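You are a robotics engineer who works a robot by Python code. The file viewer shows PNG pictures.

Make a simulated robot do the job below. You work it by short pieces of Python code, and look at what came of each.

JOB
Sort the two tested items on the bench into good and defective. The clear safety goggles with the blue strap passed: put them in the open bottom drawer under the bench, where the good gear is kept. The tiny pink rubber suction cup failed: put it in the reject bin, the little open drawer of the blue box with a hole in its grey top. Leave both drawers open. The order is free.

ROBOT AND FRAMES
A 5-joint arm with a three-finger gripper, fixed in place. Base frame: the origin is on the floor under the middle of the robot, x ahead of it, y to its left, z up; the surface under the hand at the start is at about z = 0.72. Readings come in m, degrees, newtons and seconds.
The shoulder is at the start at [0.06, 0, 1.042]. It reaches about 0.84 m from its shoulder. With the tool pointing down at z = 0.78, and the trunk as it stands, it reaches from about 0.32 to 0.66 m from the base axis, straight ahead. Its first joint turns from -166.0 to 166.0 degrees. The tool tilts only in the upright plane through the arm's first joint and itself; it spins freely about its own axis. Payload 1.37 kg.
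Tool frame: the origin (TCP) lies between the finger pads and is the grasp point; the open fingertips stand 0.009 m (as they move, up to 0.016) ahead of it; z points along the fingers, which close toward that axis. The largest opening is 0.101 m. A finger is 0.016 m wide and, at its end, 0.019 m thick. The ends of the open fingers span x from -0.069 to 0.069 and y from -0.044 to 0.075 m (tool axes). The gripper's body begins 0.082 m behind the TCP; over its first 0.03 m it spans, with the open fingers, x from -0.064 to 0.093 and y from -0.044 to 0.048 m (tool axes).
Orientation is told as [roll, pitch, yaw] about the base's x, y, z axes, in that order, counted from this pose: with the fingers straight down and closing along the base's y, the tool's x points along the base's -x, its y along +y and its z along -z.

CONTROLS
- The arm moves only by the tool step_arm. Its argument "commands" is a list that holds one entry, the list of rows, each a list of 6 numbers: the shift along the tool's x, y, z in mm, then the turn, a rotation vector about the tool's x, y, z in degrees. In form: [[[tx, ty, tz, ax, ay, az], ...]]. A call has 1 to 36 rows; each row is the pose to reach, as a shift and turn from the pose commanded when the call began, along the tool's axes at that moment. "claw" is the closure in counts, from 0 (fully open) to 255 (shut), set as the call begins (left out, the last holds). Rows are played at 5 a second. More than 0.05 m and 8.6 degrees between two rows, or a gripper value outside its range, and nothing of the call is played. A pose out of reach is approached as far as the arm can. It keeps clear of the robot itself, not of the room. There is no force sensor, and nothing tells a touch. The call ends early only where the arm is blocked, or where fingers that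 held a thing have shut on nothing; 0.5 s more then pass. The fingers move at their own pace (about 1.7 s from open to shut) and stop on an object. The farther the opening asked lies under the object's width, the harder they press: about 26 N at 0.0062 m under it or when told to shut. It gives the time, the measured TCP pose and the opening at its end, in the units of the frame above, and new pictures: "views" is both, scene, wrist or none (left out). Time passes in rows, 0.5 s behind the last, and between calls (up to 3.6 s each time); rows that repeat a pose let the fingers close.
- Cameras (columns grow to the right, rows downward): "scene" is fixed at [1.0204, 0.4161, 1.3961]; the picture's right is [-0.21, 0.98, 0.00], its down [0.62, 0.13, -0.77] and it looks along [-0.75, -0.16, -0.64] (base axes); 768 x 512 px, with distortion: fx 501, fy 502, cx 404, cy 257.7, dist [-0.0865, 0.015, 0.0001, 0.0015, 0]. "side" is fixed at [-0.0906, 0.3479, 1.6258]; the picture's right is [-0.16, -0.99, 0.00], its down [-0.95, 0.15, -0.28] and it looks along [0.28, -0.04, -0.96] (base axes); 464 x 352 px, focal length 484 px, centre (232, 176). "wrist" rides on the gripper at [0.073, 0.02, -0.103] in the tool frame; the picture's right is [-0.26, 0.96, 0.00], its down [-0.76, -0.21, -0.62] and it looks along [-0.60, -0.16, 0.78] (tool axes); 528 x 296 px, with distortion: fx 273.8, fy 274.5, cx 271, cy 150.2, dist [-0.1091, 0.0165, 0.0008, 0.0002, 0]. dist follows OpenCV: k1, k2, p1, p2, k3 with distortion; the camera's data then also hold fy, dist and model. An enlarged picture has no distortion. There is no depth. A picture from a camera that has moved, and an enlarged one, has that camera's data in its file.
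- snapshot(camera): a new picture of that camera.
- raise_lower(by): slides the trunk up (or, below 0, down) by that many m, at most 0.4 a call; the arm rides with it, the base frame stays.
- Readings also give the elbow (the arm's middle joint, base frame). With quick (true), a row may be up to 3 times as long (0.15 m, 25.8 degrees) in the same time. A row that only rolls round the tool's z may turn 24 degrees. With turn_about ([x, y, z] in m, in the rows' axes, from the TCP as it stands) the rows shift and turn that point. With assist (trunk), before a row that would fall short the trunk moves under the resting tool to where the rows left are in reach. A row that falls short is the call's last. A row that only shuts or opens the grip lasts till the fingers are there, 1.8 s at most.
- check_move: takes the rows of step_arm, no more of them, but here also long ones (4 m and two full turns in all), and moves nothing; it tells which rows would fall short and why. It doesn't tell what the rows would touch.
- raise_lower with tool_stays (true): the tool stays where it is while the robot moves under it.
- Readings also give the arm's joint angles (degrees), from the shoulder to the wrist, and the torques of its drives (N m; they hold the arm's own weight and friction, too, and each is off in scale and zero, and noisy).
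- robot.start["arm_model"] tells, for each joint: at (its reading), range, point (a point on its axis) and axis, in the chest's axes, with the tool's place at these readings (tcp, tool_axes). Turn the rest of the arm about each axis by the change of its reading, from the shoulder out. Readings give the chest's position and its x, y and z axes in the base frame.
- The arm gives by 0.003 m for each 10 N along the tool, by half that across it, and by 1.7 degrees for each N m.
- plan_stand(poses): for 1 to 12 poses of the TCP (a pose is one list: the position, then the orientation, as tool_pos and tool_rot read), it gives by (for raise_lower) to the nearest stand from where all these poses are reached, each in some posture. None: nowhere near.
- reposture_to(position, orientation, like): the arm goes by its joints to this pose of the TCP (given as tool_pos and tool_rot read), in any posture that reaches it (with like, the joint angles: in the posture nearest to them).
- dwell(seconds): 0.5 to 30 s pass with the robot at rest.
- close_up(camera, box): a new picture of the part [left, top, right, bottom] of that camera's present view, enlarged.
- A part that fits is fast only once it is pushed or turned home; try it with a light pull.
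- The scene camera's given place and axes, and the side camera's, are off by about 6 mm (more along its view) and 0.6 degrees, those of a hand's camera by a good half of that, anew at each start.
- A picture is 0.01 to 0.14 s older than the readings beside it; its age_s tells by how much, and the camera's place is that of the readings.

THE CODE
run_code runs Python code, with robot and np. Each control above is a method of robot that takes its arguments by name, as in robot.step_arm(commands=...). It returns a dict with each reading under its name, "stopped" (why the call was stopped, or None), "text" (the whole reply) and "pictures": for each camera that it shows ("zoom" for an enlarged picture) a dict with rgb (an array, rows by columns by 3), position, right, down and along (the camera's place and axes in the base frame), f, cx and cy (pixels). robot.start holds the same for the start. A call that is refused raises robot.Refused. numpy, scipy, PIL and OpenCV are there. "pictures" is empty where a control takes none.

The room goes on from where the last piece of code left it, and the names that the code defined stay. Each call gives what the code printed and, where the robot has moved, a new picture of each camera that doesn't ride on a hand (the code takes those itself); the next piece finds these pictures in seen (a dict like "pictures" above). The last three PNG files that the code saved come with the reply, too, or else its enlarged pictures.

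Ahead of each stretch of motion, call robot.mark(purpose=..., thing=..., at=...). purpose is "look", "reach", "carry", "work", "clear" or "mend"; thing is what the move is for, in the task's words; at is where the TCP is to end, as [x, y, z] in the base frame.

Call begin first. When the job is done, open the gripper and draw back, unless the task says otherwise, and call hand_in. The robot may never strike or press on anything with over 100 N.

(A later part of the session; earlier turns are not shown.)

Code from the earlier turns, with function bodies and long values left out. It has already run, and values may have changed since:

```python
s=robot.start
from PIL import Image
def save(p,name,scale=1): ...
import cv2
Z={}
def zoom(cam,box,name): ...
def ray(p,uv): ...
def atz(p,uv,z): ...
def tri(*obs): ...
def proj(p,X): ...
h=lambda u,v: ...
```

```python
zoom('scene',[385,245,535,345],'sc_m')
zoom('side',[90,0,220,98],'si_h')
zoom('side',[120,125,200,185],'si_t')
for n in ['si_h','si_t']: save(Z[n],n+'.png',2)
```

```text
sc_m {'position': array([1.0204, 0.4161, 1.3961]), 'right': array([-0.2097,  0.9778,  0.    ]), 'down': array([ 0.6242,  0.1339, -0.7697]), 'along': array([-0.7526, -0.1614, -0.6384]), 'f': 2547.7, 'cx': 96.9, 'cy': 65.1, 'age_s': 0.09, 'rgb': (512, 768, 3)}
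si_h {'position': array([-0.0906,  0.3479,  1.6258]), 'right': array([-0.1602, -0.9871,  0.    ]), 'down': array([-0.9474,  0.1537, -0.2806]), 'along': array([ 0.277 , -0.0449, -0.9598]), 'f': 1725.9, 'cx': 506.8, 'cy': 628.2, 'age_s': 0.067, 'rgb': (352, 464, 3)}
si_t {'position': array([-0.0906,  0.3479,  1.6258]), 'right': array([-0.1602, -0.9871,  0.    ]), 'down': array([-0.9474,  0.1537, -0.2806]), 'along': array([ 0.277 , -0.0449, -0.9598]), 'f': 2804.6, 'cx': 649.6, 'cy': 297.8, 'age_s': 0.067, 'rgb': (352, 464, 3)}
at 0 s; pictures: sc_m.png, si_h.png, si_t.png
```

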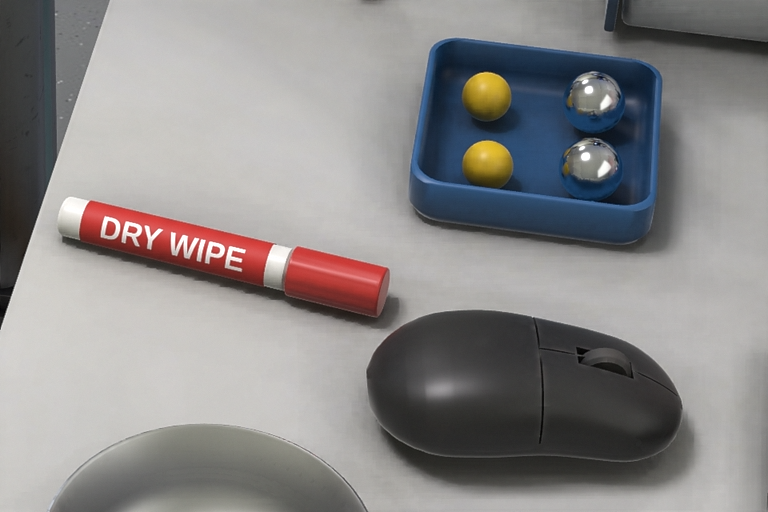

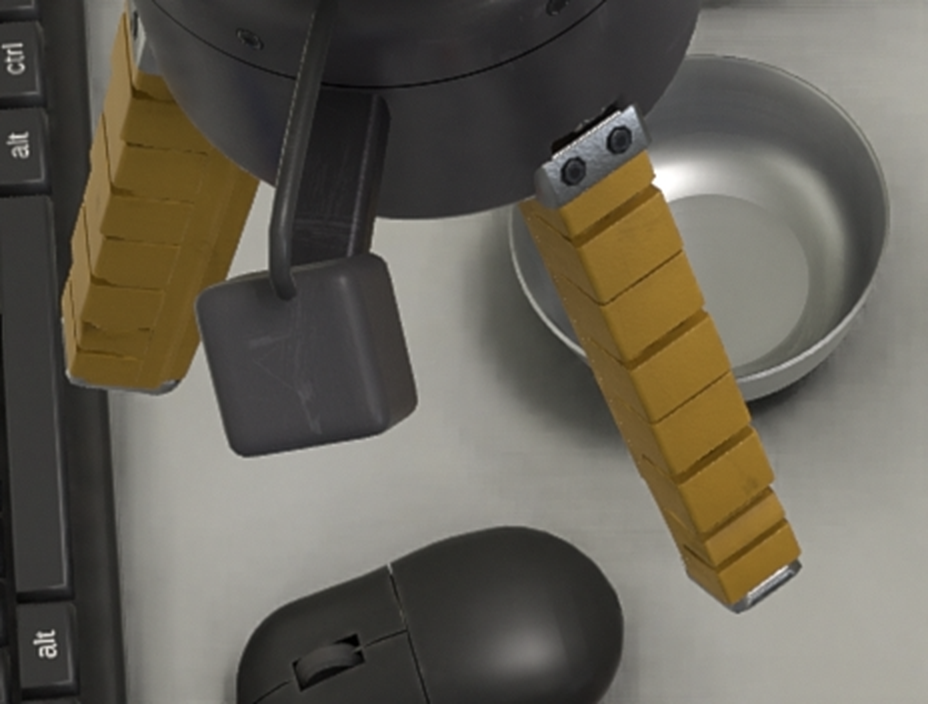

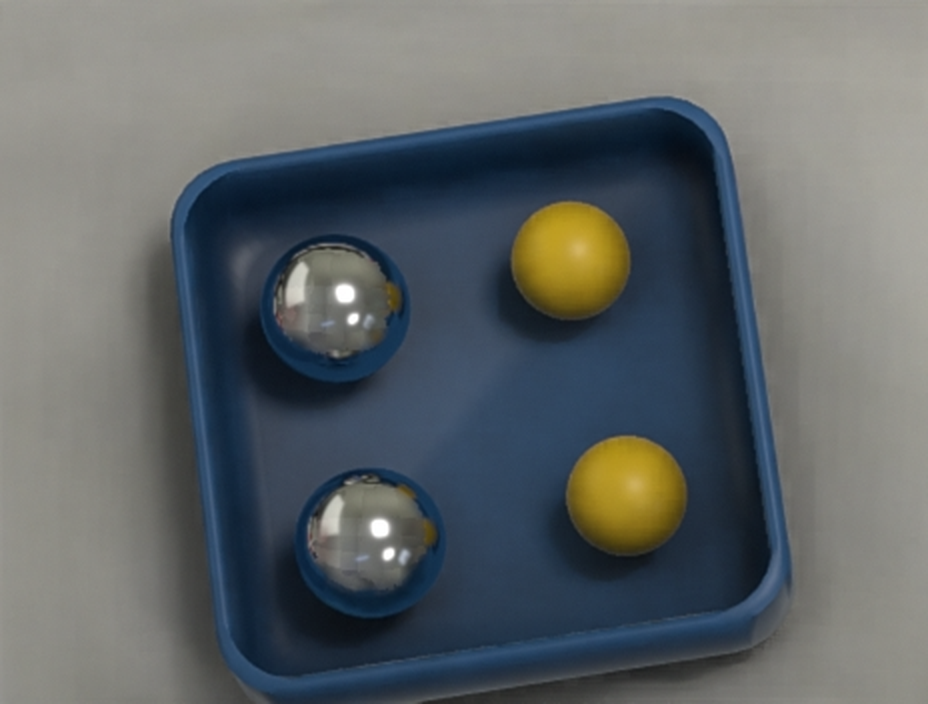

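```python
from scipy.optimize import least_squares
from scipy.spatial.transform import Rotation as Rot
OBS={}
def ob(n,**kw):
    for k,v in kw.items():
        sc=1 if k.startswith('sc') else 2
        OBS.setdefault(n,{})[k]=(v[0]/sc,v[1]/sc)
ob('cuptop',sc_c=(388,173),si_c=(440,284))
ob('cupbase',sc_c=(378,316),si_c=(454,360))
ob('s1',sc_b=(417,108),si_b=(417,492));ob('s2',sc_b=(423,250),si_b=(389,177));ob('s3',sc_b=(693,281),si_b=(69,227));ob('s4',sc_b=(671,135),si_b=(87,546))
ob('kZ',sc_k=(244,217),si_k=(516,352),w_c=(342,342),w_a=(1014,234))
ob('kX',sc_k=(245,274),si_k=(512,277),w_c=(338,416),w_a=(1011,294))
ob('k~',sc_k=(456,122),si_k=(287,549),w_c=(596,100))
ob('k5',sc_k=(470,406),si_k=(285,171),w_c=(534,489))
ob('kV',sc_k=(245,393),si_k=(506,132),w_c=(332,546))
ob('kF2',sc_k=(531,253),si_k=(214,383),w_c=(636,276))
ob('mouseT',sc_m=(540,349),si_m=(212,258),w_a=(670,310))
ob('mband',sc_m=(277,267),si_m=(568,406),w_a=(360,217))
ob('mend',sc_m=(71,218),si_m=(843,409),w_a=(130,241))
ob('y1',sc_m=(486.5,96),si_t=(626,495));ob('y2',sc_m=(487.5,165),si_t=(571,260))
ob('b1',sc_m=(594.5,102),si_t=(370,542));ob('b2',sc_m=(591,169),si_t=(335,307))
ob('T',sc_d=(629,423),w_b=(291,508))
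ob('lcd1',sc_d=(648,224),w_b=(220,410));ob('lcd2',sc_d=(673,366),w_b=(298,474))
ob('dfloor',si_d=(497,232),w_a=(86,481))
def camkey(k): return {'sc':0,'si':1}.get(k[:2],2)
def corr(p,c):
    A=np.stack([p['right'],p['down'],p['along']],1)
    U,_,Vt=np.linalg.svd(A);A=U@Vt
    q=dict(p); B=A@Rot.from_rotvec(c[3:]).as_matrix()
    q['position']=np.array(p['position'])+A@c[:3]; q['right'],q['down'],q['along']=B.T
    return q
def pj(p,X):
    d=X-p['position']; z=d@p['along']
    return np.array([p['cx']+p['f']*(d@p['right'])/z,p['cy']+p.get('fy',p['f'])*(d@p['down'])/z])
def bundle(extra=None,verbose=True):
    global CAL,PT
    names=[n for n in OBS if len(OBS[n])>1]
    X0=[tri(*[(Z[k],uv) for k,uv in OBS[n].items()])[0] for n in names]
    def res(x,det=False):
        c=x[:18].reshape(3,6);P=dict(zip(names,x[18:].reshape(-1,3)))
        cams={k:corr(Z[k],c[camkey(k)]) for k in {k for n in names for k in OBS[n]}}
        r=[];D=[]
        for n in names:
            for k,uv in OBS[n].items():
                e=(pj(cams[k],P[n])-uv); sg=max(0.7,cams[k]['f']*0.0003)
                r+=list(e/sg); D.append((n,k,e))
        for i,m in enumerate([1,1,0.55]):
            r+=list(c[i,:3]/(np.array([0.004,0.004,0.007])*m))+list(c[i,3:]/np.radians(0.4*m))
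        r+=[(P['s1'][2]-P[a][2])/0.0003 for a in ['s2','s3','s4']]
        r+=[(P['cupbase'][2]-0.7205)/0.004]
        if extra: r+=extra(P,c)
        return D if det else np.array(r)
    sol=least_squares(res,np.r_[np.zeros(18),np.ravel(X0)],x_scale=0.005)
    CAL=sol.x[:18].reshape(3,6);PT=dict(zip(names,sol.x[18:].reshape(-1,3)))
    cov=np.linalg.inv(sol.jac.T@sol.jac); sd=np.sqrt(np.diag(cov))[18:].reshape(-1,3)
    print('cost',sol.cost); print(CAL[:,:3],np.degrees(CAL[:,3:]))
    if verbose:
        for n,s_ in zip(names,sd): print(n,PT[n],s_)
    print([(n,k,e.round(1)) for n,k,e in res(sol.x,True) if np.abs(e).max()>1.5])
def C(k): return corr(Z[k],CAL[camkey(k)])
bundle()
```

```text
cost 13.689293381583463
[[ 0.0014  0.0016  0.0005]
 [ 0.0024 -0.0011  0.0003]
 [ 0.0002 -0.0002 -0.0013]] [[ 0.7623  0.1796  0.1534]
 [ 0.287   0.1652 -0.1948]
 [-0.2966  0.047   0.1375]]
cuptop [0.1261 0.3511 0.749 ] [0.0028 0.0024 0.0028]
cupbase [0.1264 0.3512 0.721 ] [0.0028 0.0024 0.0029]
s1 [0.0538 0.5457 0.7834] [0.0029 0.0026 0.0028]
s2 [0.1394 0.5461 0.7833] [0.0027 0.0025 0.0028]
s3 [0.1391 0.6317 0.7834] [0.0028 0.0028 0.0028]
s4 [0.0532 0.6314 0.7835] [0.003  0.0028 0.0029]
kZ [0.3828 0.5615 0.7415] [0.0027 0.0026 0.0028]
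kX [0.4046 0.561  0.7415] [0.0027 0.0026 0.0028]
k~ [0.3352 0.6223 0.7446] [0.0027 0.0027 0.0028]
k5 [0.4425 0.6171 0.7447] [0.0028 0.0027 0.0028]
kV [0.4472 0.5598 0.7412] [0.0028 0.0026 0.0028]
kF2 [0.3841 0.6381 0.7455] [0.0028 0.0028 0.0028]
mouseT [0.3707 0.4394 0.757 ] [0.0027 0.0023 0.0027]
mband [0.3191 0.3401 0.7292] [0.0027 0.0023 0.0028]
mend [0.3058 0.2572 0.727 ] [0.0027 0.0024 0.0028]
y1 [0.2068 0.4084 0.734 ] [0.0027 0.0024 0.0028]
y2 [0.2495 0.4125 0.734 ] [0.0027 0.0024 0.0028]
b1 [0.2046 0.4513 0.7363] [0.0027 0.0024 0.0028]
b2 [0.2465 0.4524 0.7365] [0.0027 0.0024 0.0028]
T [0.7243 0.2851 0.7394] [0.0035 0.0026 0.003 ]
lcd1 [0.6408 0.2687 0.7385] [0.0033 0.0025 0.0029]
lcd2 [0.6987 0.2956 0.7388] [0.0035 0.0026 0.003 ]
dfloor [ 0.67   -0.0928  0.0778] [0.0104 0.0082 0.0195]
[('cupbase', 'sc_c', array([-1.9, -0.2]))]
at 0 s; pictures: none, as the robot has not moved
```

```python
for n,a,b in [('dr front far top',(151,94),(768,450)),('dr front near top',(140,247),(731,120)),('dr in near',(155,266),(716,153)),('dr in far',(164,137),(751,441)),('box base near',(372,406),(452,190)),('box top near',(402,261),(414,153)),('box top far',(399,99),(447,513))]:
    print(n,tri((C('sc_b'),a),(C('si_b'),h(*b))))
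for z in [0.72,0.725,0.73]:
    print('reject floor',atz(C('sc_b'),(163,210),z),atz(C('sc_b'),(390,235),z),atz(C('si_b'),h(712,190),z),atz(C('si_b'),h(445,236),z))
for z in [0.06,0.08,0.1,0.12,0.14]:
    print(z,'floor corner sc',atz(C('sc_d'),(374,269),z),atz(C('sc_d'),(270,510),z),'side',atz(C('si_d'),h(497,232),z),atz(C('si_d'),h(553,468),z), 'tape',atz(C('si_d'),h(259,335),z))
for z in [0.24,0.26,0.28,0.30,0.32]:
    print(z,'front top sc',atz(C('sc_d'),(337,77),z),atz(C('sc_d'),(122,510),z),'side',atz(C('si_d'),h(547,63),z),atz(C('si_d'),h(643,443),z))
for z in [0.16,0.18,0.2,0.22,0.24]:
    print(z,'rim sc',atz(C('sc_d'),(352,193),z),atz(C('sc_d'),(592,236),z),'side',atz(C('si_d'),h(523,166),z),atz(C('si_d'),h(204,214),z))
for z in [0.72]:
    print('edge',atz(C('si_d'),h(162,0),z),atz(C('si_d'),h(292,700),z),atz(C('sc_d'),(672,0),z),atz(C('sc_d'),(505,510),z))
zoom('side',[168,220,278,303],'si_g2'); save(Z['si_g2'],'si_g2.png',2)
zoom('scene',[424,178,504,231],'sc_g2')
save(Z['si_g'],'si_g.png',2)
```

```text
dr front far top (array([0.0516, 0.4547, 0.7756]), [0.0002620962157611898, 0.00026209621576119875])
dr front near top (array([0.1433, 0.4551, 0.7736]), [0.00010628081143735042, 0.00010628081143739249])
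dr in near (array([0.1377, 0.4615, 0.7625]), [8.41103305515795e-05, 8.41103305516065e-05])
dr in far (array([0.0571, 0.4611, 0.7616]), [4.3881112186808944e-05, 4.388111218676392e-05])
box base near (array([0.1488, 0.5413, 0.7238]), [0.001569471092321103, 0.0015694710923211156])
box top near (array([0.1453, 0.5394, 0.782 ]), [2.5918644864155393e-05, 2.591864486390294e-05])
box top far (array([0.0474, 0.5393, 0.7821]), [0.00045728174566303666, 0.0004572817456629765])
reject floor [0.0424 0.4657 0.72  ] [0.0413 0.5477 0.72  ] [0.1381 0.4696 0.72  ] [0.1367 0.5469 0.72  ]
reject floor [0.0496 0.4653 0.725 ] [0.0485 0.5467 0.725 ] [0.1369 0.4689 0.725 ] [0.1354 0.5458 0.725 ]
reject floor [0.0569 0.465  0.73  ] [0.0558 0.5457 0.73  ] [0.1356 0.4683 0.73  ] [0.1342 0.5447 0.73  ]
0.06 floor corner sc [ 0.3358 -0.0996  0.06  ] [ 0.5359 -0.0981  0.06  ] side [ 0.6793 -0.098   0.06  ] [ 0.4447 -0.0988  0.06  ] tape [0.6117 0.136  0.06  ]
0.08 floor corner sc [ 0.346  -0.0918  0.08  ] [ 0.5432 -0.0903  0.08  ] side [ 0.6695 -0.0924  0.08  ] [ 0.4379 -0.0931  0.08  ] tape [0.6027 0.1386 0.08  ]
0.1 floor corner sc [ 0.3563 -0.0841  0.1   ] [ 0.5504 -0.0826  0.1   ] side [ 0.6596 -0.0867  0.1   ] [ 0.4311 -0.0874  0.1   ] tape [0.5938 0.1413 0.1   ]
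0.12 floor corner sc [ 0.3666 -0.0763  0.12  ] [ 0.5577 -0.0749  0.12  ] side [ 0.6498 -0.081   0.12  ] [ 0.4242 -0.0818  0.12  ] tape [0.5848 0.144  0.12  ]
0.14 floor corner sc [ 0.3768 -0.0686  0.14  ] [ 0.565  -0.0672  0.14  ] side [ 0.64   -0.0754  0.14  ] [ 0.4174 -0.0761  0.14  ] tape [0.5759 0.1467 0.14  ]
0.24 front top sc [ 0.2777 -0.1255  0.24  ] [ 0.6211 -0.1229  0.24  ] side [ 0.7381 -0.1211  0.24  ] [ 0.3927 -0.1222  0.24  ]
0.26 front top sc [ 0.2905 -0.1161  0.26  ] [ 0.628  -0.1135  0.26  ] side [ 0.7262 -0.1144  0.26  ] [ 0.3858 -0.1154  0.26  ]
0.28 front top sc [ 0.3034 -0.1067  0.28  ] [ 0.635  -0.1042  0.28  ] side [ 0.7142 -0.1077  0.28  ] [ 0.3788 -0.1087  0.28  ]
0.3 front top sc [ 0.3163 -0.0972  0.3   ] [ 0.6419 -0.0948  0.3   ] side [ 0.7023 -0.1009  0.3   ] [ 0.3718 -0.1019  0.3   ]
0.32 front top sc [ 0.3291 -0.0878  0.32  ] [ 0.6488 -0.0854  0.32  ] side [ 0.6904 -0.0942  0.32  ] [ 0.3649 -0.0952  0.32  ]
0.16 rim sc [ 0.3284 -0.1047  0.16  ] [0.3251 0.0969 0.16  ] side [ 0.6891 -0.1053  0.16  ] [0.6865 0.1766 0.16  ]
0.18 rim sc [ 0.3396 -0.0963  0.18  ] [0.3364 0.1021 0.18  ] side [ 0.6784 -0.0992  0.18  ] [0.6759 0.1789 0.18  ]
0.2 rim sc [ 0.3508 -0.0878  0.2   ] [0.3476 0.1073 0.2   ] side [ 0.6678 -0.093   0.2   ] [0.6653 0.1812 0.2   ]
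0.22 rim sc [ 0.362  -0.0794  0.22  ] [0.3589 0.1125 0.22  ] side [ 0.6572 -0.0869  0.22  ] [0.6547 0.1835 0.22  ]
0.24 rim sc [ 0.3733 -0.0709  0.24  ] [0.3702 0.1176 0.24  ] side [ 0.6466 -0.0807  0.24  ] [0.6441 0.1858 0.24  ]
edge [0.5234 0.2423 0.72  ] [0.1202 0.242  0.72  ] [0.5107 0.2424 0.72  ] [0.7573 0.2445 0.72  ]
si_g2 {'position': array([-0.0906,  0.3479,  1.6258]), 'right': array([-0.1602, -0.9871,  0.    ]), 'down': array([-0.9474,  0.1537, -0.2806]), 'along': array([ 0.277 , -0.0449, -0.9598]), 'f': 2039.7, 'cx': 270.0, 'cy': -184.7, 'age_s': 0.067, 'rgb': (352, 464, 3)}
sc_g2 {'position': array([1.0204, 0.4161, 1.3961]), 'right': array([-0.2097,  0.9778,  0.    ]), 'down': array([ 0.6242,  0.1339, -0.7697]), 'along': array([-0.7526, -0.1614, -0.6384]), 'f': 4780.5, 'cx': -190.8, 'cy': 764.2, 'age_s': 0.09, 'rgb': (512, 768, 3)}
at 0 s; pictures: si_g2.png, sc_g2.png, si_g.png
```

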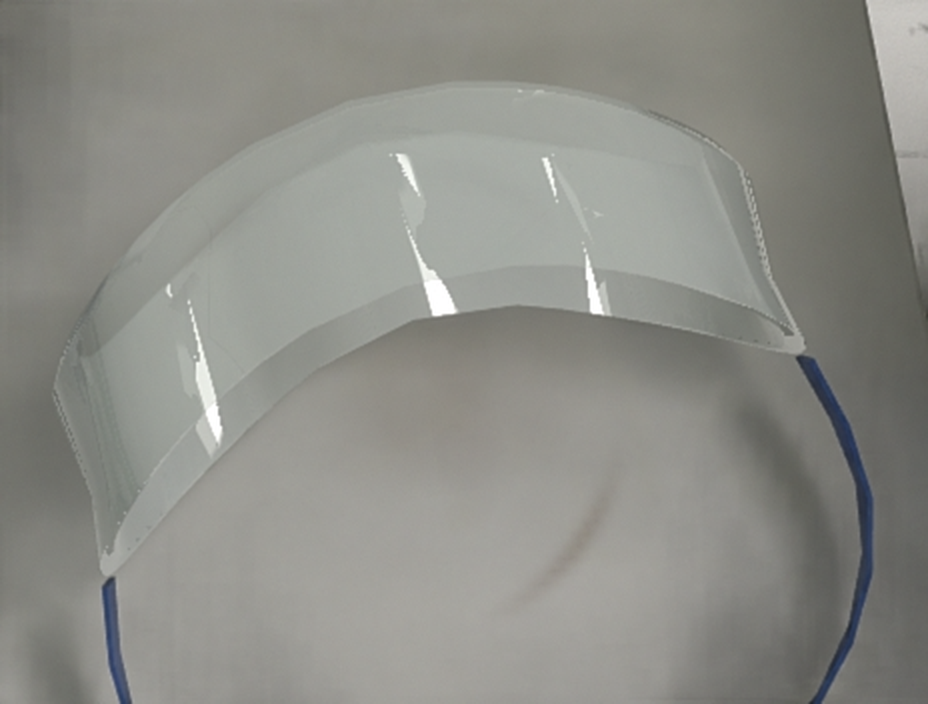

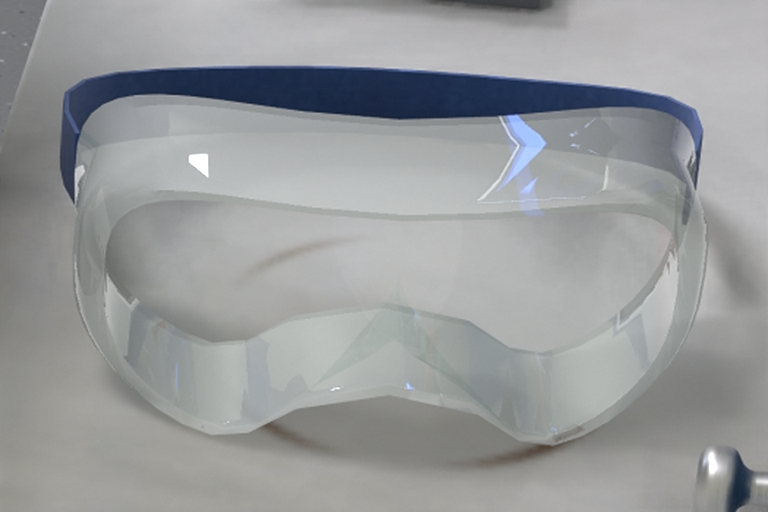

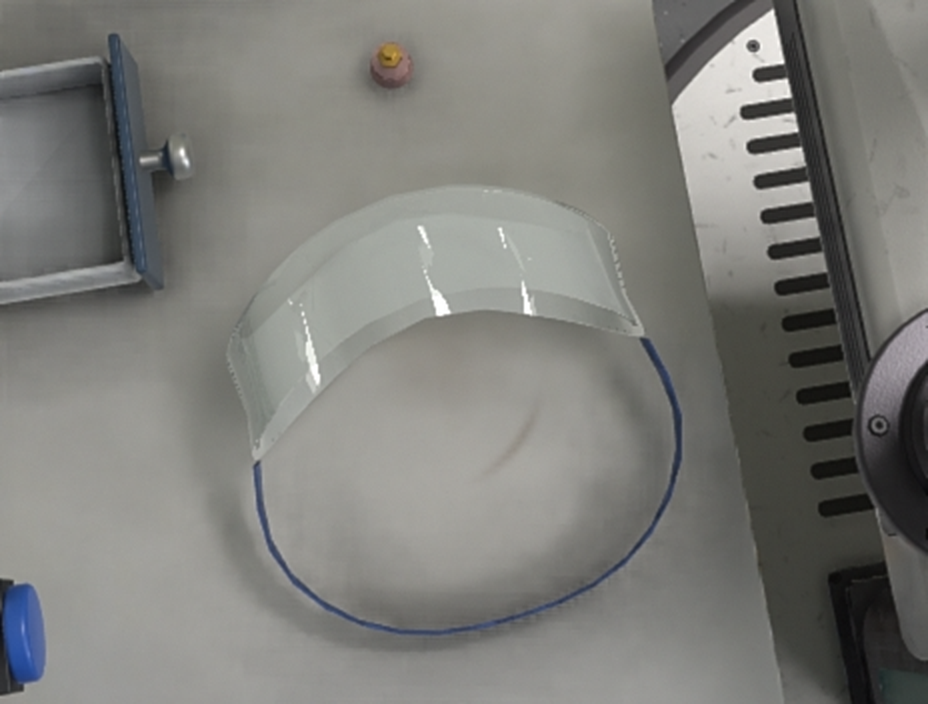

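```python
print('front top mid',tri((C('sc_g2'),(400,217)),(C('si_g2'),h(398,93))))
print('rear top mid',tri((C('sc_g2'),(400,119)),(C('si_g2'),h(435,283))))
for z in [0.72]:
    print('feet',atz(C('sc_g2'),(220,435),z),atz(C('sc_g2'),(548,445),z))
for z in [0.755,0.765]:
  print(z,'sides',atz(C('si_g2'),h(56,388),z),atz(C('si_g2'),h(745,170),z),atz(C('si_g2'),h(108,577),z),atz(C('si_g2'),h(803,354),z))
  print('strap',[atz(C('si_g'),h(*uv),z) for uv in [(275,555),(350,617),(440,634),(520,619),(610,575),(660,512),(680,420)]])
print('strap back',tri((C('sc_g2'),(380,68)),(C('si_g'),h(510,619))))
# chest platform
sc0=corr(s['pictures']['scene'],CAL[0]); si0=corr(s['pictures']['side'],CAL[1])
print('platform corner',tri((sc0,(785/2,365/2)),(si0,(735/2.5,410/2.5))))
for P in [[0.1263,0.3512,0.74,0,0,0],[0.095,0.50,0.76,0,0,0],[0.04,0.34,0.77,0,0,90],[0.5,0.05,0.14,0,0,0],[0.5,0.05,0.2,0,0,0],[0.45,0.05,0.13,0,0,0],[0.55,0.03,0.13,0,0,0]]:
    print(P,robot.plan_stand(poses=[P])['text'])
```

```text
front top mid (array([0.0611, 0.3525, 0.7911]), [0.004725740093339222, 0.004725740093339274])
rear top mid (array([0.021 , 0.3494, 0.7933]), [0.0032334080322462366, 0.0032334080322461833])
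feet [0.0561 0.3179 0.72  ] [0.0439 0.3972 0.72  ]
0.755 sides [0.0171 0.4284 0.755 ] [0.0398 0.2769 0.755 ] [-0.0232  0.4226  0.755 ] [-0.0007  0.2715  0.755 ]
strap [array([-0.0581,  0.4202,  0.755 ]), array([-0.0842,  0.3958,  0.755 ]), array([-0.0954,  0.3641,  0.755 ]), array([-0.0948,  0.3343,  0.755 ]), array([-0.0847,  0.2989,  0.755 ]), array([-0.0654,  0.2767,  0.755 ]), array([-0.0335,  0.2633,  0.755 ])]
0.765 sides [0.0159 0.4275 0.765 ] [0.0383 0.2777 0.765 ] [-0.024   0.4217  0.765 ] [-0.0017  0.2724  0.765 ]
strap [array([-0.0585,  0.4193,  0.765 ]), array([-0.0843,  0.3953,  0.765 ]), array([-0.0953,  0.3639,  0.765 ]), array([-0.0947,  0.3344,  0.765 ]), array([-0.0847,  0.2995,  0.765 ]), array([-0.0657,  0.2775,  0.765 ]), array([-0.0341,  0.2642,  0.765 ])]
strap back (array([-0.0943,  0.3382,  0.739 ]), [0.00041382394299936475, 0.00041382394299929883])
platform corner (array([0.1379, 0.2048, 0.8634]), [0.0027854565609186674, 0.002785456560918672])
[0.1263, 0.3512, 0.74, 0, 0, 0] by: 0.0
[0.095, 0.5, 0.76, 0, 0, 0] by: 0.0
[0.04, 0.34, 0.77, 0, 0, 90] by: 0.0
[0.5, 0.05, 0.14, 0, 0, 0] by: -0.4
[0.5, 0.05, 0.2, 0, 0, 0] by: -0.4
[0.45, 0.05, 0.13, 0, 0, 0] by: -0.4
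[0.55, 0.03, 0.13, 0, 0, 0] by: -0.4
at 0 s; pictures: scene, side
```

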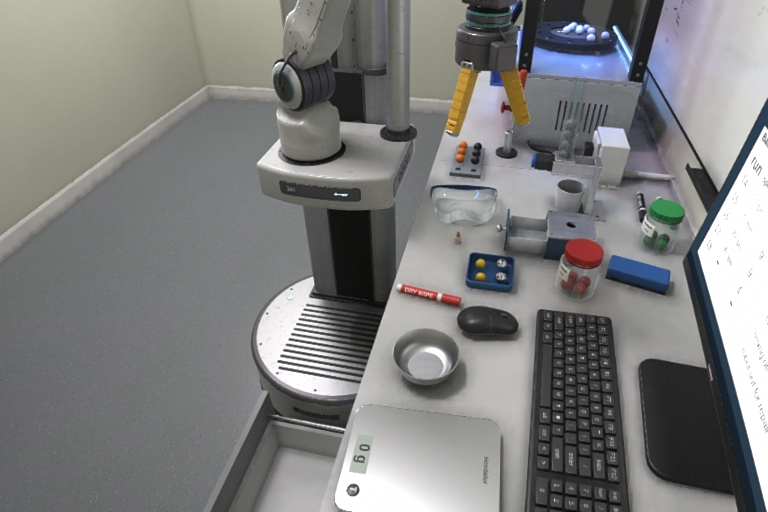

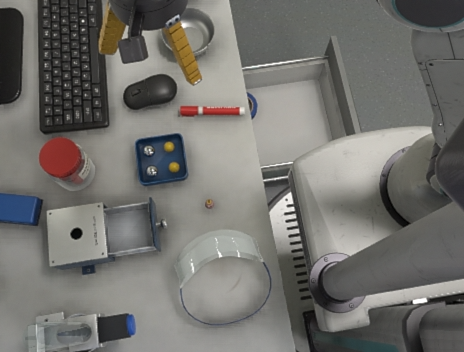

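```python
from scipy.interpolate import CubicSpline, BSpline
R0=np.diag([-1.,1,-1])
def Ryaw(y): return Rot.from_euler('z',y,degrees=True).as_matrix()@R0
CMD={'p':np.array([0.2707,0.3807,1.0762]),'yaw':0.0}
def path(wps,vmax=0.04,nmin=4,yaw=None,blend=0.04,yawspan=(0,1)):
    P=[CMD['p']]+[np.array(w,float) for w in wps]
    pts=[P[0]]
    for i in range(1,len(P)-1):
        a,b,c=P[i-1],P[i],P[i+1]
        la,lc=np.linalg.norm(b-a),np.linalg.norm(c-b)
        bl=blend[i-1] if hasattr(blend,'__len__') else blend
        p0=b+(a-b)/la*min(bl,la*(0.5 if i>1 else 0.9)); p2=b+(c-b)/lc*min(bl,lc*(0.5 if i<len(P)-2 else 0.9))
        for t in np.linspace(0,1,20): pts.append((1-t)**2*p0+2*t*(1-t)*b+t*t*p2)
    pts.append(P[-1]); pts=np.array(pts)
    S=np.r_[0,np.cumsum(np.linalg.norm(np.diff(pts,axis=0),axis=1))]; L=S[-1]
    y1=CMD['yaw'] if yaw is None else yaw
    n=nmin
    while True:
        k=np.arange(n)+0.5; ramp=min(4,n/2)
        v=np.sin(np.clip(np.minimum(k,n-k)/ramp,0,1)*np.pi/2)**1.3
        u=np.cumsum(v)/v.sum()
        uy=np.clip((u-yawspan[0])/(yawspan[1]-yawspan[0]),0,1)
        if L*v.max()/v.sum()<=vmax and abs(y1-CMD['yaw'])*np.diff(np.r_[0,uy]).max()<=7.5: break
        n+=1
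    return [(np.array([np.interp(a*L,S,pts[:,j]) for j in range(3)]),CMD['yaw']+(y1-CMD['yaw'])*b) for a,b in zip(u,uy)]
def rows(poses):
    R=Ryaw(CMD['yaw'])
    return [[float(x) for x in list(R.T@(p-CMD['p'])*1000)+[0,0,-(y-CMD['yaw'])]] for p,y in poses]
def go(poses,**kw):
    global last
    last=robot.step_arm(commands=[rows(poses)],**kw)
    CMD['p']=poses[-1][0].copy();CMD['yaw']=poses[-1][1]
    print(last['text']); print('cmd',CMD,'stopped',last['stopped'])
    return last
def hold(n): return [(CMD['p'].copy(),CMD['yaw'])]*n
tgt=[0.1263,0.3512,0.795]
ps=path([[0.1263,0.3512,0.88],tgt],blend=0.07)
print(len(ps),robot.check_move(commands=[rows(ps)])['text'])
ps2=ps+[(np.array([0.1263,0.3512,0.74]),0),(np.array([0.1263,0.3512,0.82]),0),(np.array([0.097,0.495,0.82]),0),(np.array([0.097,0.495,0.75]),0),(np.array([0.097,0.495,0.84]),0),(np.array([0.048,0.355,0.84]),-21.6),(np.array([0.048,0.355,0.76]),-21.6)]
print(robot.check_move(commands=[rows(ps2)])['text'])
```

```text
12 every row is in reach
every row is in reach
at 0 s; pictures: scene, side
```

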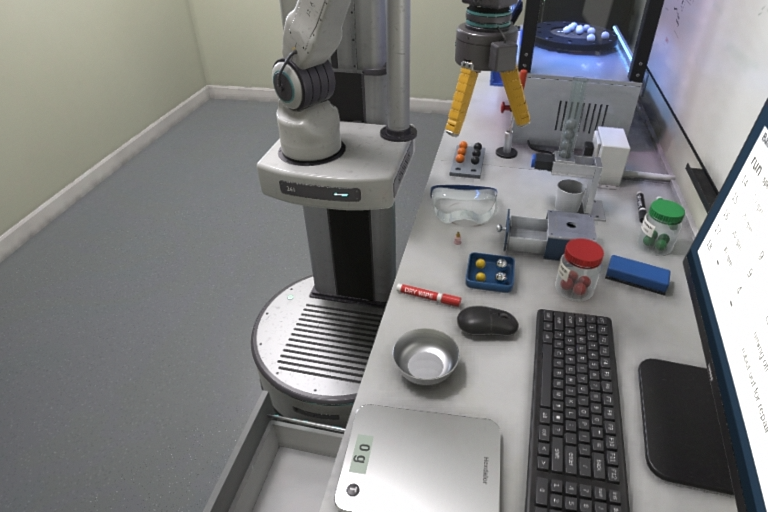

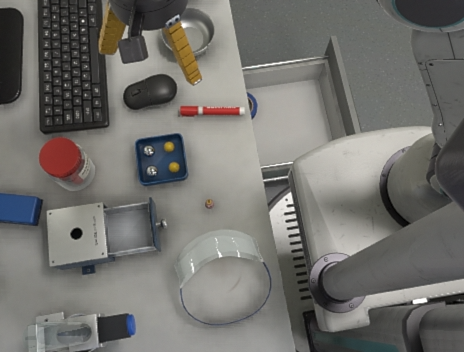

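```python
robot.mark(purpose='reach',thing='pink rubber suction cup',at=tgt)
r=go(ps,claw=150,views='wrist')
save(r['pictures']['wrist'],'w1.png',2)
zoom('wrist',[150,0,390,135],'w1a'); save(Z['w1a'],'w1a.png',2)
zoom('scene',[390,140,555,250],'sc_1')
```

```text
time_s: 3.4
tool_pos: [0.1273, 0.3505, 0.796]
tool_rot: [-0.3, 0.0, 0.1]
grip_width: 0.0404
joint angles: [-79.0, 40.8, 0.0, 122.6, 0.0, 16.8, 79.1]
joint torques: [-0.16, -14.47, 0.56, -2.43, 0.13, 0.03, -0.02]
elbow: [0.1046, 0.2421, 1.2746]
joints allow a turn about the tool's z of: [90.0, -250.0]
trunk travel left (down, up): [-0.441, 0.149]
chest position: [-0.0014, 0.002, 1.0412]
chest axes: [[1.0, 0.0, 0.0009], [0.0, 1.0, -0.0018], [-0.0009, 0.0018, 1.0]]
cmd {'p': array([0.1263, 0.3512, 0.795 ]), 'yaw': np.float64(0.0)} stopped None
w1a {'position': array([0.0525, 0.3709, 0.8978]), 'right': array([ 0.2643,  0.9644, -0.0054]), 'down': array([ 0.7553, -0.2035,  0.623 ]), 'along': array([ 0.5997, -0.1688, -0.7822]), 'f': 563.8, 'cx': 266.3, 'cy': 327.2, 'age_s': 0.021, 'rgb': (296, 528, 3)}
sc_1 {'position': array([1.0204, 0.4161, 1.3961]), 'right': array([-0.2097,  0.9778,  0.    ]), 'down': array([ 0.6242,  0.1339, -0.7697]), 'along': array([-0.7526, -0.1614, -0.6384]), 'f': 2305.8, 'cx': 64.9, 'cy': 547.1, 'age_s': 0.073, 'rgb': (512, 768, 3)}
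at 3 s; pictures: scene, side, w1.png, w1a.png, sc_1.png
```

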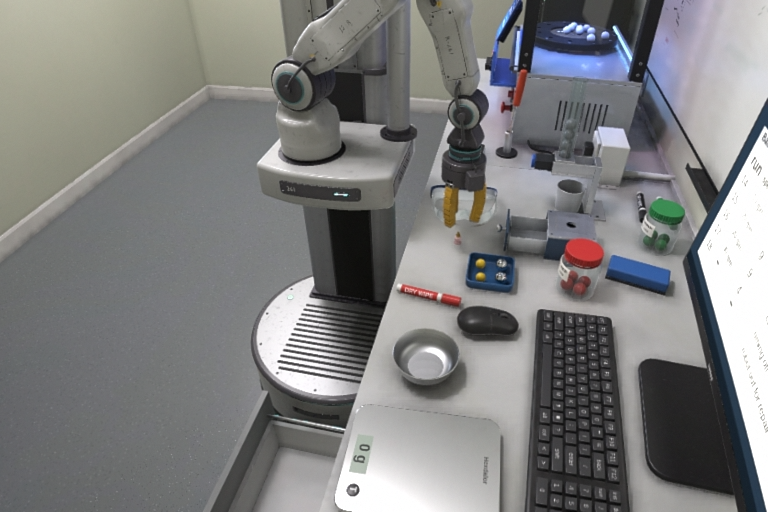

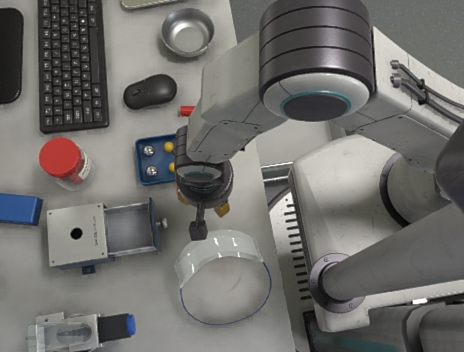

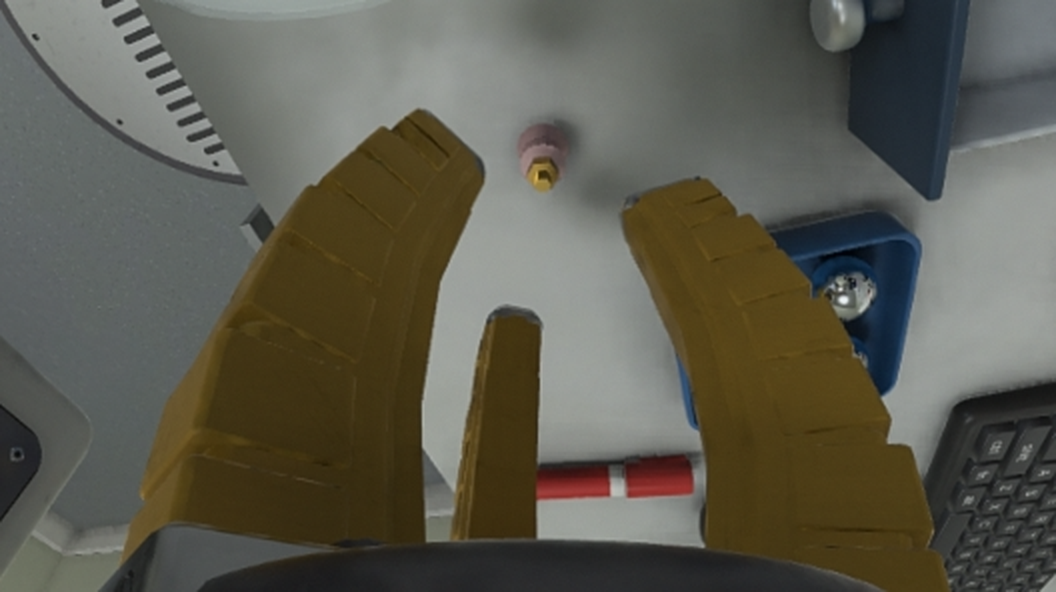

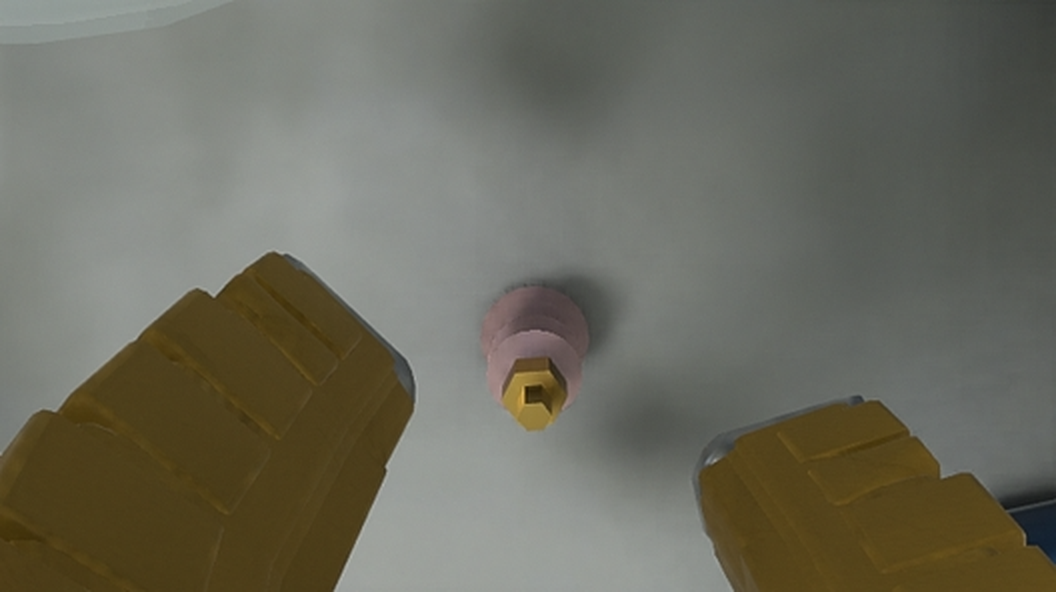

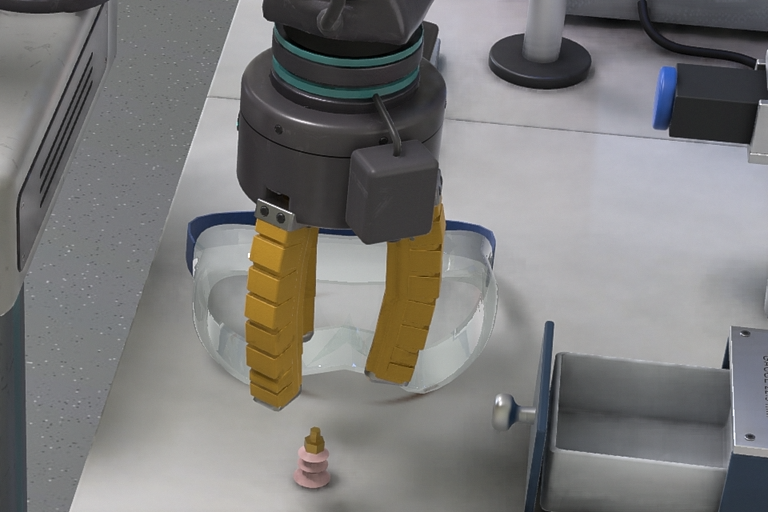

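```python
zoom('wrist',[350,0,528,180],'w1b'); save(Z['w1b'],'w1b.png',2)
zoom('wrist',[220,130,400,260],'w1c'); save(Z['w1c'],'w1c.png',2)
zoom('scene',[415,180,520,250],'sc_2')
print(pj(C('w1a'),PT['cuptop'])*2,pj(C('w1a'),PT['cupbase'])*2)
```

```text
w1b {'position': array([0.0525, 0.3709, 0.8978]), 'right': array([ 0.2643,  0.9644, -0.0054]), 'down': array([ 0.7553, -0.2035,  0.623 ]), 'along': array([ 0.5997, -0.1688, -0.7822]), 'f': 394.6, 'cx': 72.2, 'cy': 248.9, 'age_s': 0.021, 'rgb': (296, 528, 3)}
w1c {'position': array([0.0525, 0.3709, 0.8978]), 'right': array([ 0.2643,  0.9644, -0.0054]), 'down': array([ 0.7553, -0.2035,  0.623 ]), 'along': array([ 0.5997, -0.1688, -0.7822]), 'f': 601.3, 'cx': 173.3, 'cy': 45.5, 'age_s': 0.021, 'rgb': (296, 528, 3)}
sc_2 {'position': array([1.0204, 0.4161, 1.3961]), 'right': array([-0.2097,  0.9778,  0.    ]), 'down': array([ 0.6242,  0.1339, -0.7697]), 'along': array([-0.7526, -0.1614, -0.6384]), 'f': 3639.5, 'cx': -79.7, 'cy': 567.0, 'age_s': 0.073, 'rgb': (512, 768, 3)}
[538.0183 424.2665] [539.1515 346.6839]
at 3 s; pictures: w1b.png, w1c.png, sc_2.png
```

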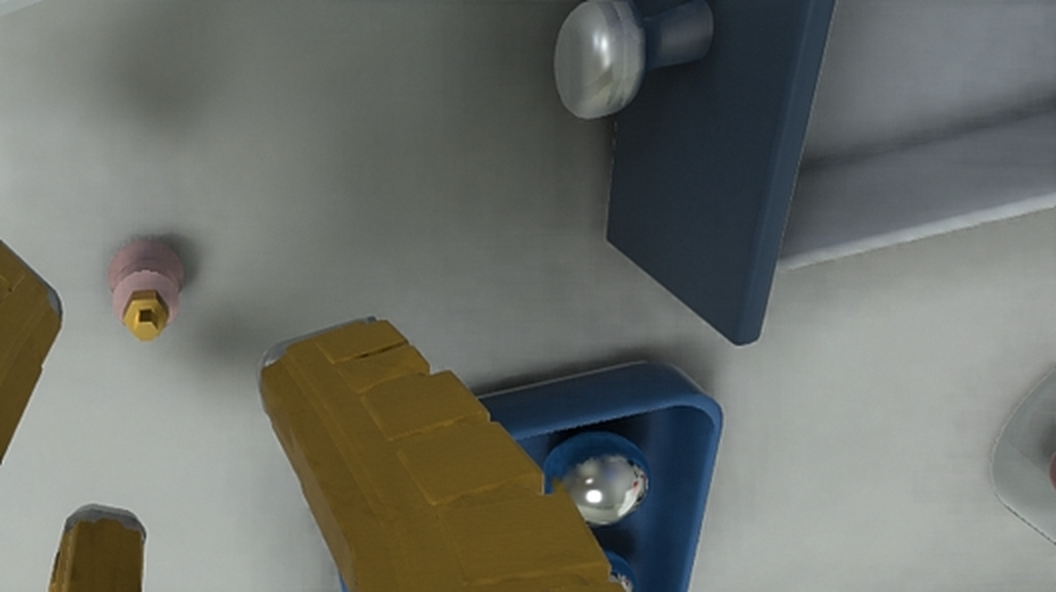

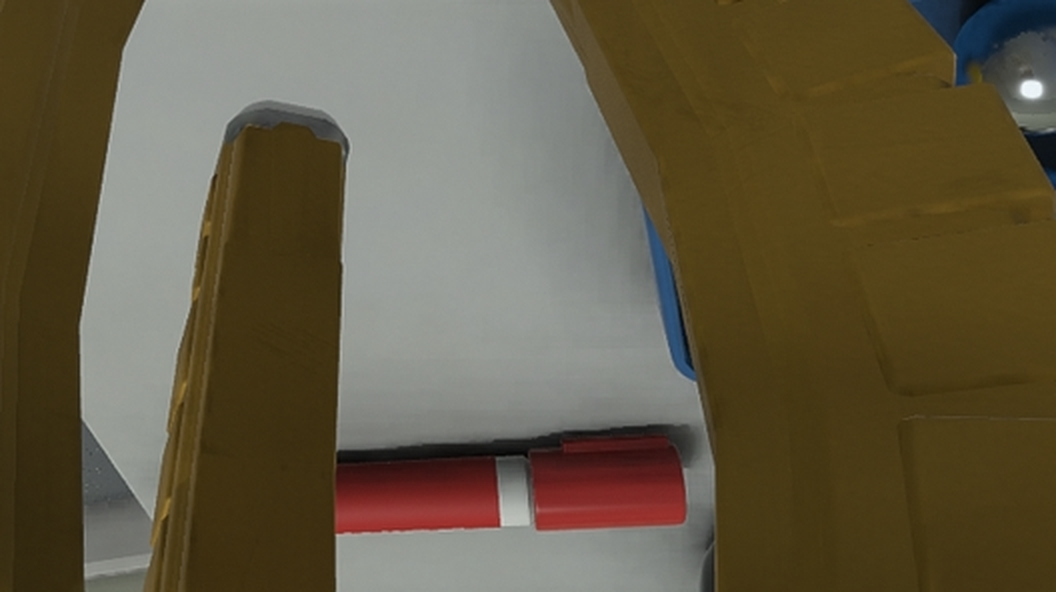

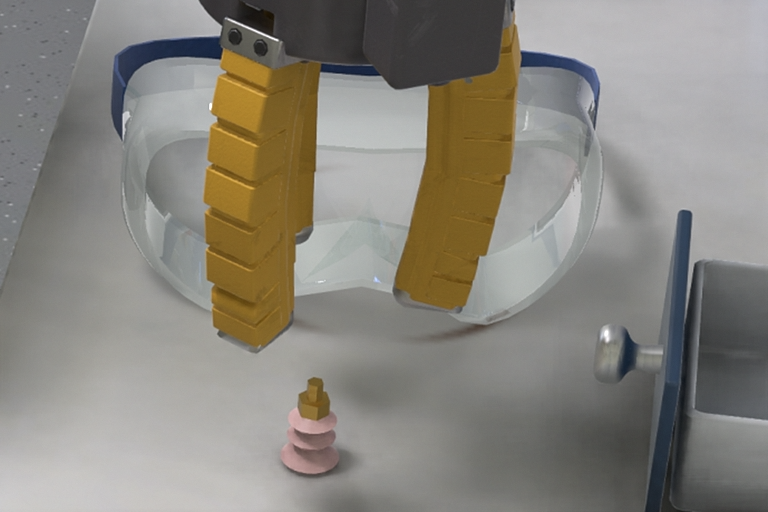

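```python
ob('cuptop',w1a=(534,416));ob('cupbase',w1a=(535.5,337))
ob('b1',w1b=(596,478));ob('mband',w1c=(513,491))
ob('panel',w1b=(744,341),si_b=(731,121),sc_b=(140,245))
bundle()
T=np.array(r['tool_pos'])
# outline of the +y finger in the scene picture (its +x side face lies in plane x = T.x+0.008)
def atx(p,uv,x):
    o,d=ray(p,uv); return o+d*(x-o[0])/d[0]
for uv in [(394,297),(425,309),(461,313),(472,285),(487,254),(503,185),(511,172),(514,100),(410,250),(428,185)]:
    print(uv,(atx(C('sc_2'),uv,T[0]+0.008)-T)*1000)
```

```text
cost 16.43107213018217
[[ 0.0008  0.0028 -0.003 ]
 [ 0.003  -0.0009 -0.0035]
 [ 0.0003 -0.0004 -0.0024]] [[ 0.8031  0.1991  0.1366]
 [ 0.2016  0.1508 -0.1869]
 [-0.2442  0.0199  0.1529]]
cuptop [0.1246 0.3511 0.7478] [0.0022 0.0019 0.0022]
cupbase [0.1247 0.3512 0.7195] [0.0023 0.0019 0.0022]
s1 [0.052  0.5467 0.7824] [0.0023 0.0019 0.0023]
s2 [0.138  0.5471 0.7823] [0.0023 0.0019 0.0023]
s3 [0.1377 0.6331 0.7824] [0.0024 0.0019 0.0023]
s4 [0.0514 0.6329 0.7825] [0.0024 0.0019 0.0023]
kZ [0.3825 0.5626 0.74  ] [0.0024 0.0021 0.0022]
kX [0.4044 0.5621 0.74  ] [0.0024 0.0021 0.0022]
k~ [0.3348 0.6237 0.7433] [0.0024 0.002  0.0022]
k5 [0.4425 0.6184 0.7432] [0.0025 0.0021 0.0022]
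kV [0.4472 0.5608 0.7397] [0.0025 0.0021 0.0022]
kF2 [0.3839 0.6395 0.744 ] [0.0025 0.0021 0.0023]
mouseT [0.3704 0.4399 0.7555] [0.0024 0.002  0.0021]
mband [0.3185 0.3401 0.7275] [0.0024 0.002  0.0021]
mend [0.3051 0.2568 0.7253] [0.0024 0.002  0.0022]
y1 [0.2057 0.4087 0.7325] [0.0023 0.0019 0.0022]
y2 [0.2486 0.4128 0.7326] [0.0023 0.002  0.0022]
b1 [0.2033 0.4518 0.7347] [0.0023 0.0019 0.0022]
b2 [0.2455 0.4529 0.7351] [0.0023 0.002  0.0022]
T [0.7257 0.2847 0.7374] [0.0027 0.0025 0.0023]
lcd1 [0.6418 0.2683 0.7366] [0.0026 0.0024 0.0023]
lcd2 [0.7    0.2952 0.7369] [0.0026 0.0024 0.0023]
dfloor [ 0.6694 -0.0942  0.0743] [0.0093 0.0077 0.0172]
panel [0.1418 0.4556 0.7733] [0.0023 0.0019 0.0022]
[('cupbase', 'sc_c', array([-2.1, -0.1]))]
(394, 297) [ 8.     22.3851 -7.1512]
(425, 309) [  8.     31.709 -10.083]
(461, 313) [ 8.     42.2183 -9.9976]
(472, 285) [ 8.     44.4527  0.2146]
(487, 254) [ 8.     47.6938 11.4815]
(503, 185) [ 8.     49.8932 35.3418]
(511, 172) [ 8.     51.6883 39.9429]
(514, 100) [ 8.     50.1264 63.4914]
(410, 250) [ 8.     25.6301  9.811 ]
(428, 185) [ 8.     28.8435 32.5369]
at 3 s; pictures: none, as the robot has not moved
```

```python
def overlay(k,pts,name,scale=2,cam=None):
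    im=cv2.resize(np.ascontiguousarray(Z[k]['rgb']).astype(np.uint8),None,fx=scale,fy=scale,interpolation=cv2.INTER_CUBIC)
    for X in pts:
        uv=pj(cam or C(k),np.array(X))*scale; cv2.circle(im,(int(round(uv[0])),int(round(uv[1]))),1,(255,0,0),-1)
    Image.fromarray(im).save(name)
def circ(c,r,n=60): return [np.array(c)+r*np.array([np.cos(a),np.sin(a),0]) for a in np.linspace(0,2*np.pi,n)]
zoom('wrist',[170,50,370,170],'w1d')
overlay('w1d',circ(T+[0,0,-0.008],0.0202)+[T+[0,0,-0.008]],'o1.png')
overlay('sc_1',circ(T+[0,0,-0.008],0.0202)+circ(T+[0,0,0.082],0.044)+[T+[0,0,z] for z in np.linspace(-0.075,0.2,56)],'o2.png',1.5)
```

```text
w1d {'position': array([0.0525, 0.3709, 0.8978]), 'right': array([ 0.2643,  0.9644, -0.0054]), 'down': array([ 0.7553, -0.2035,  0.623 ]), 'along': array([ 0.5997, -0.1688, -0.7822]), 'f': 658.2, 'cx': 266.6, 'cy': 247.9, 'age_s': 0.021, 'rgb': (296, 528, 3)}
at 3 s; pictures: w1d.png, o1.png, o2.png
```

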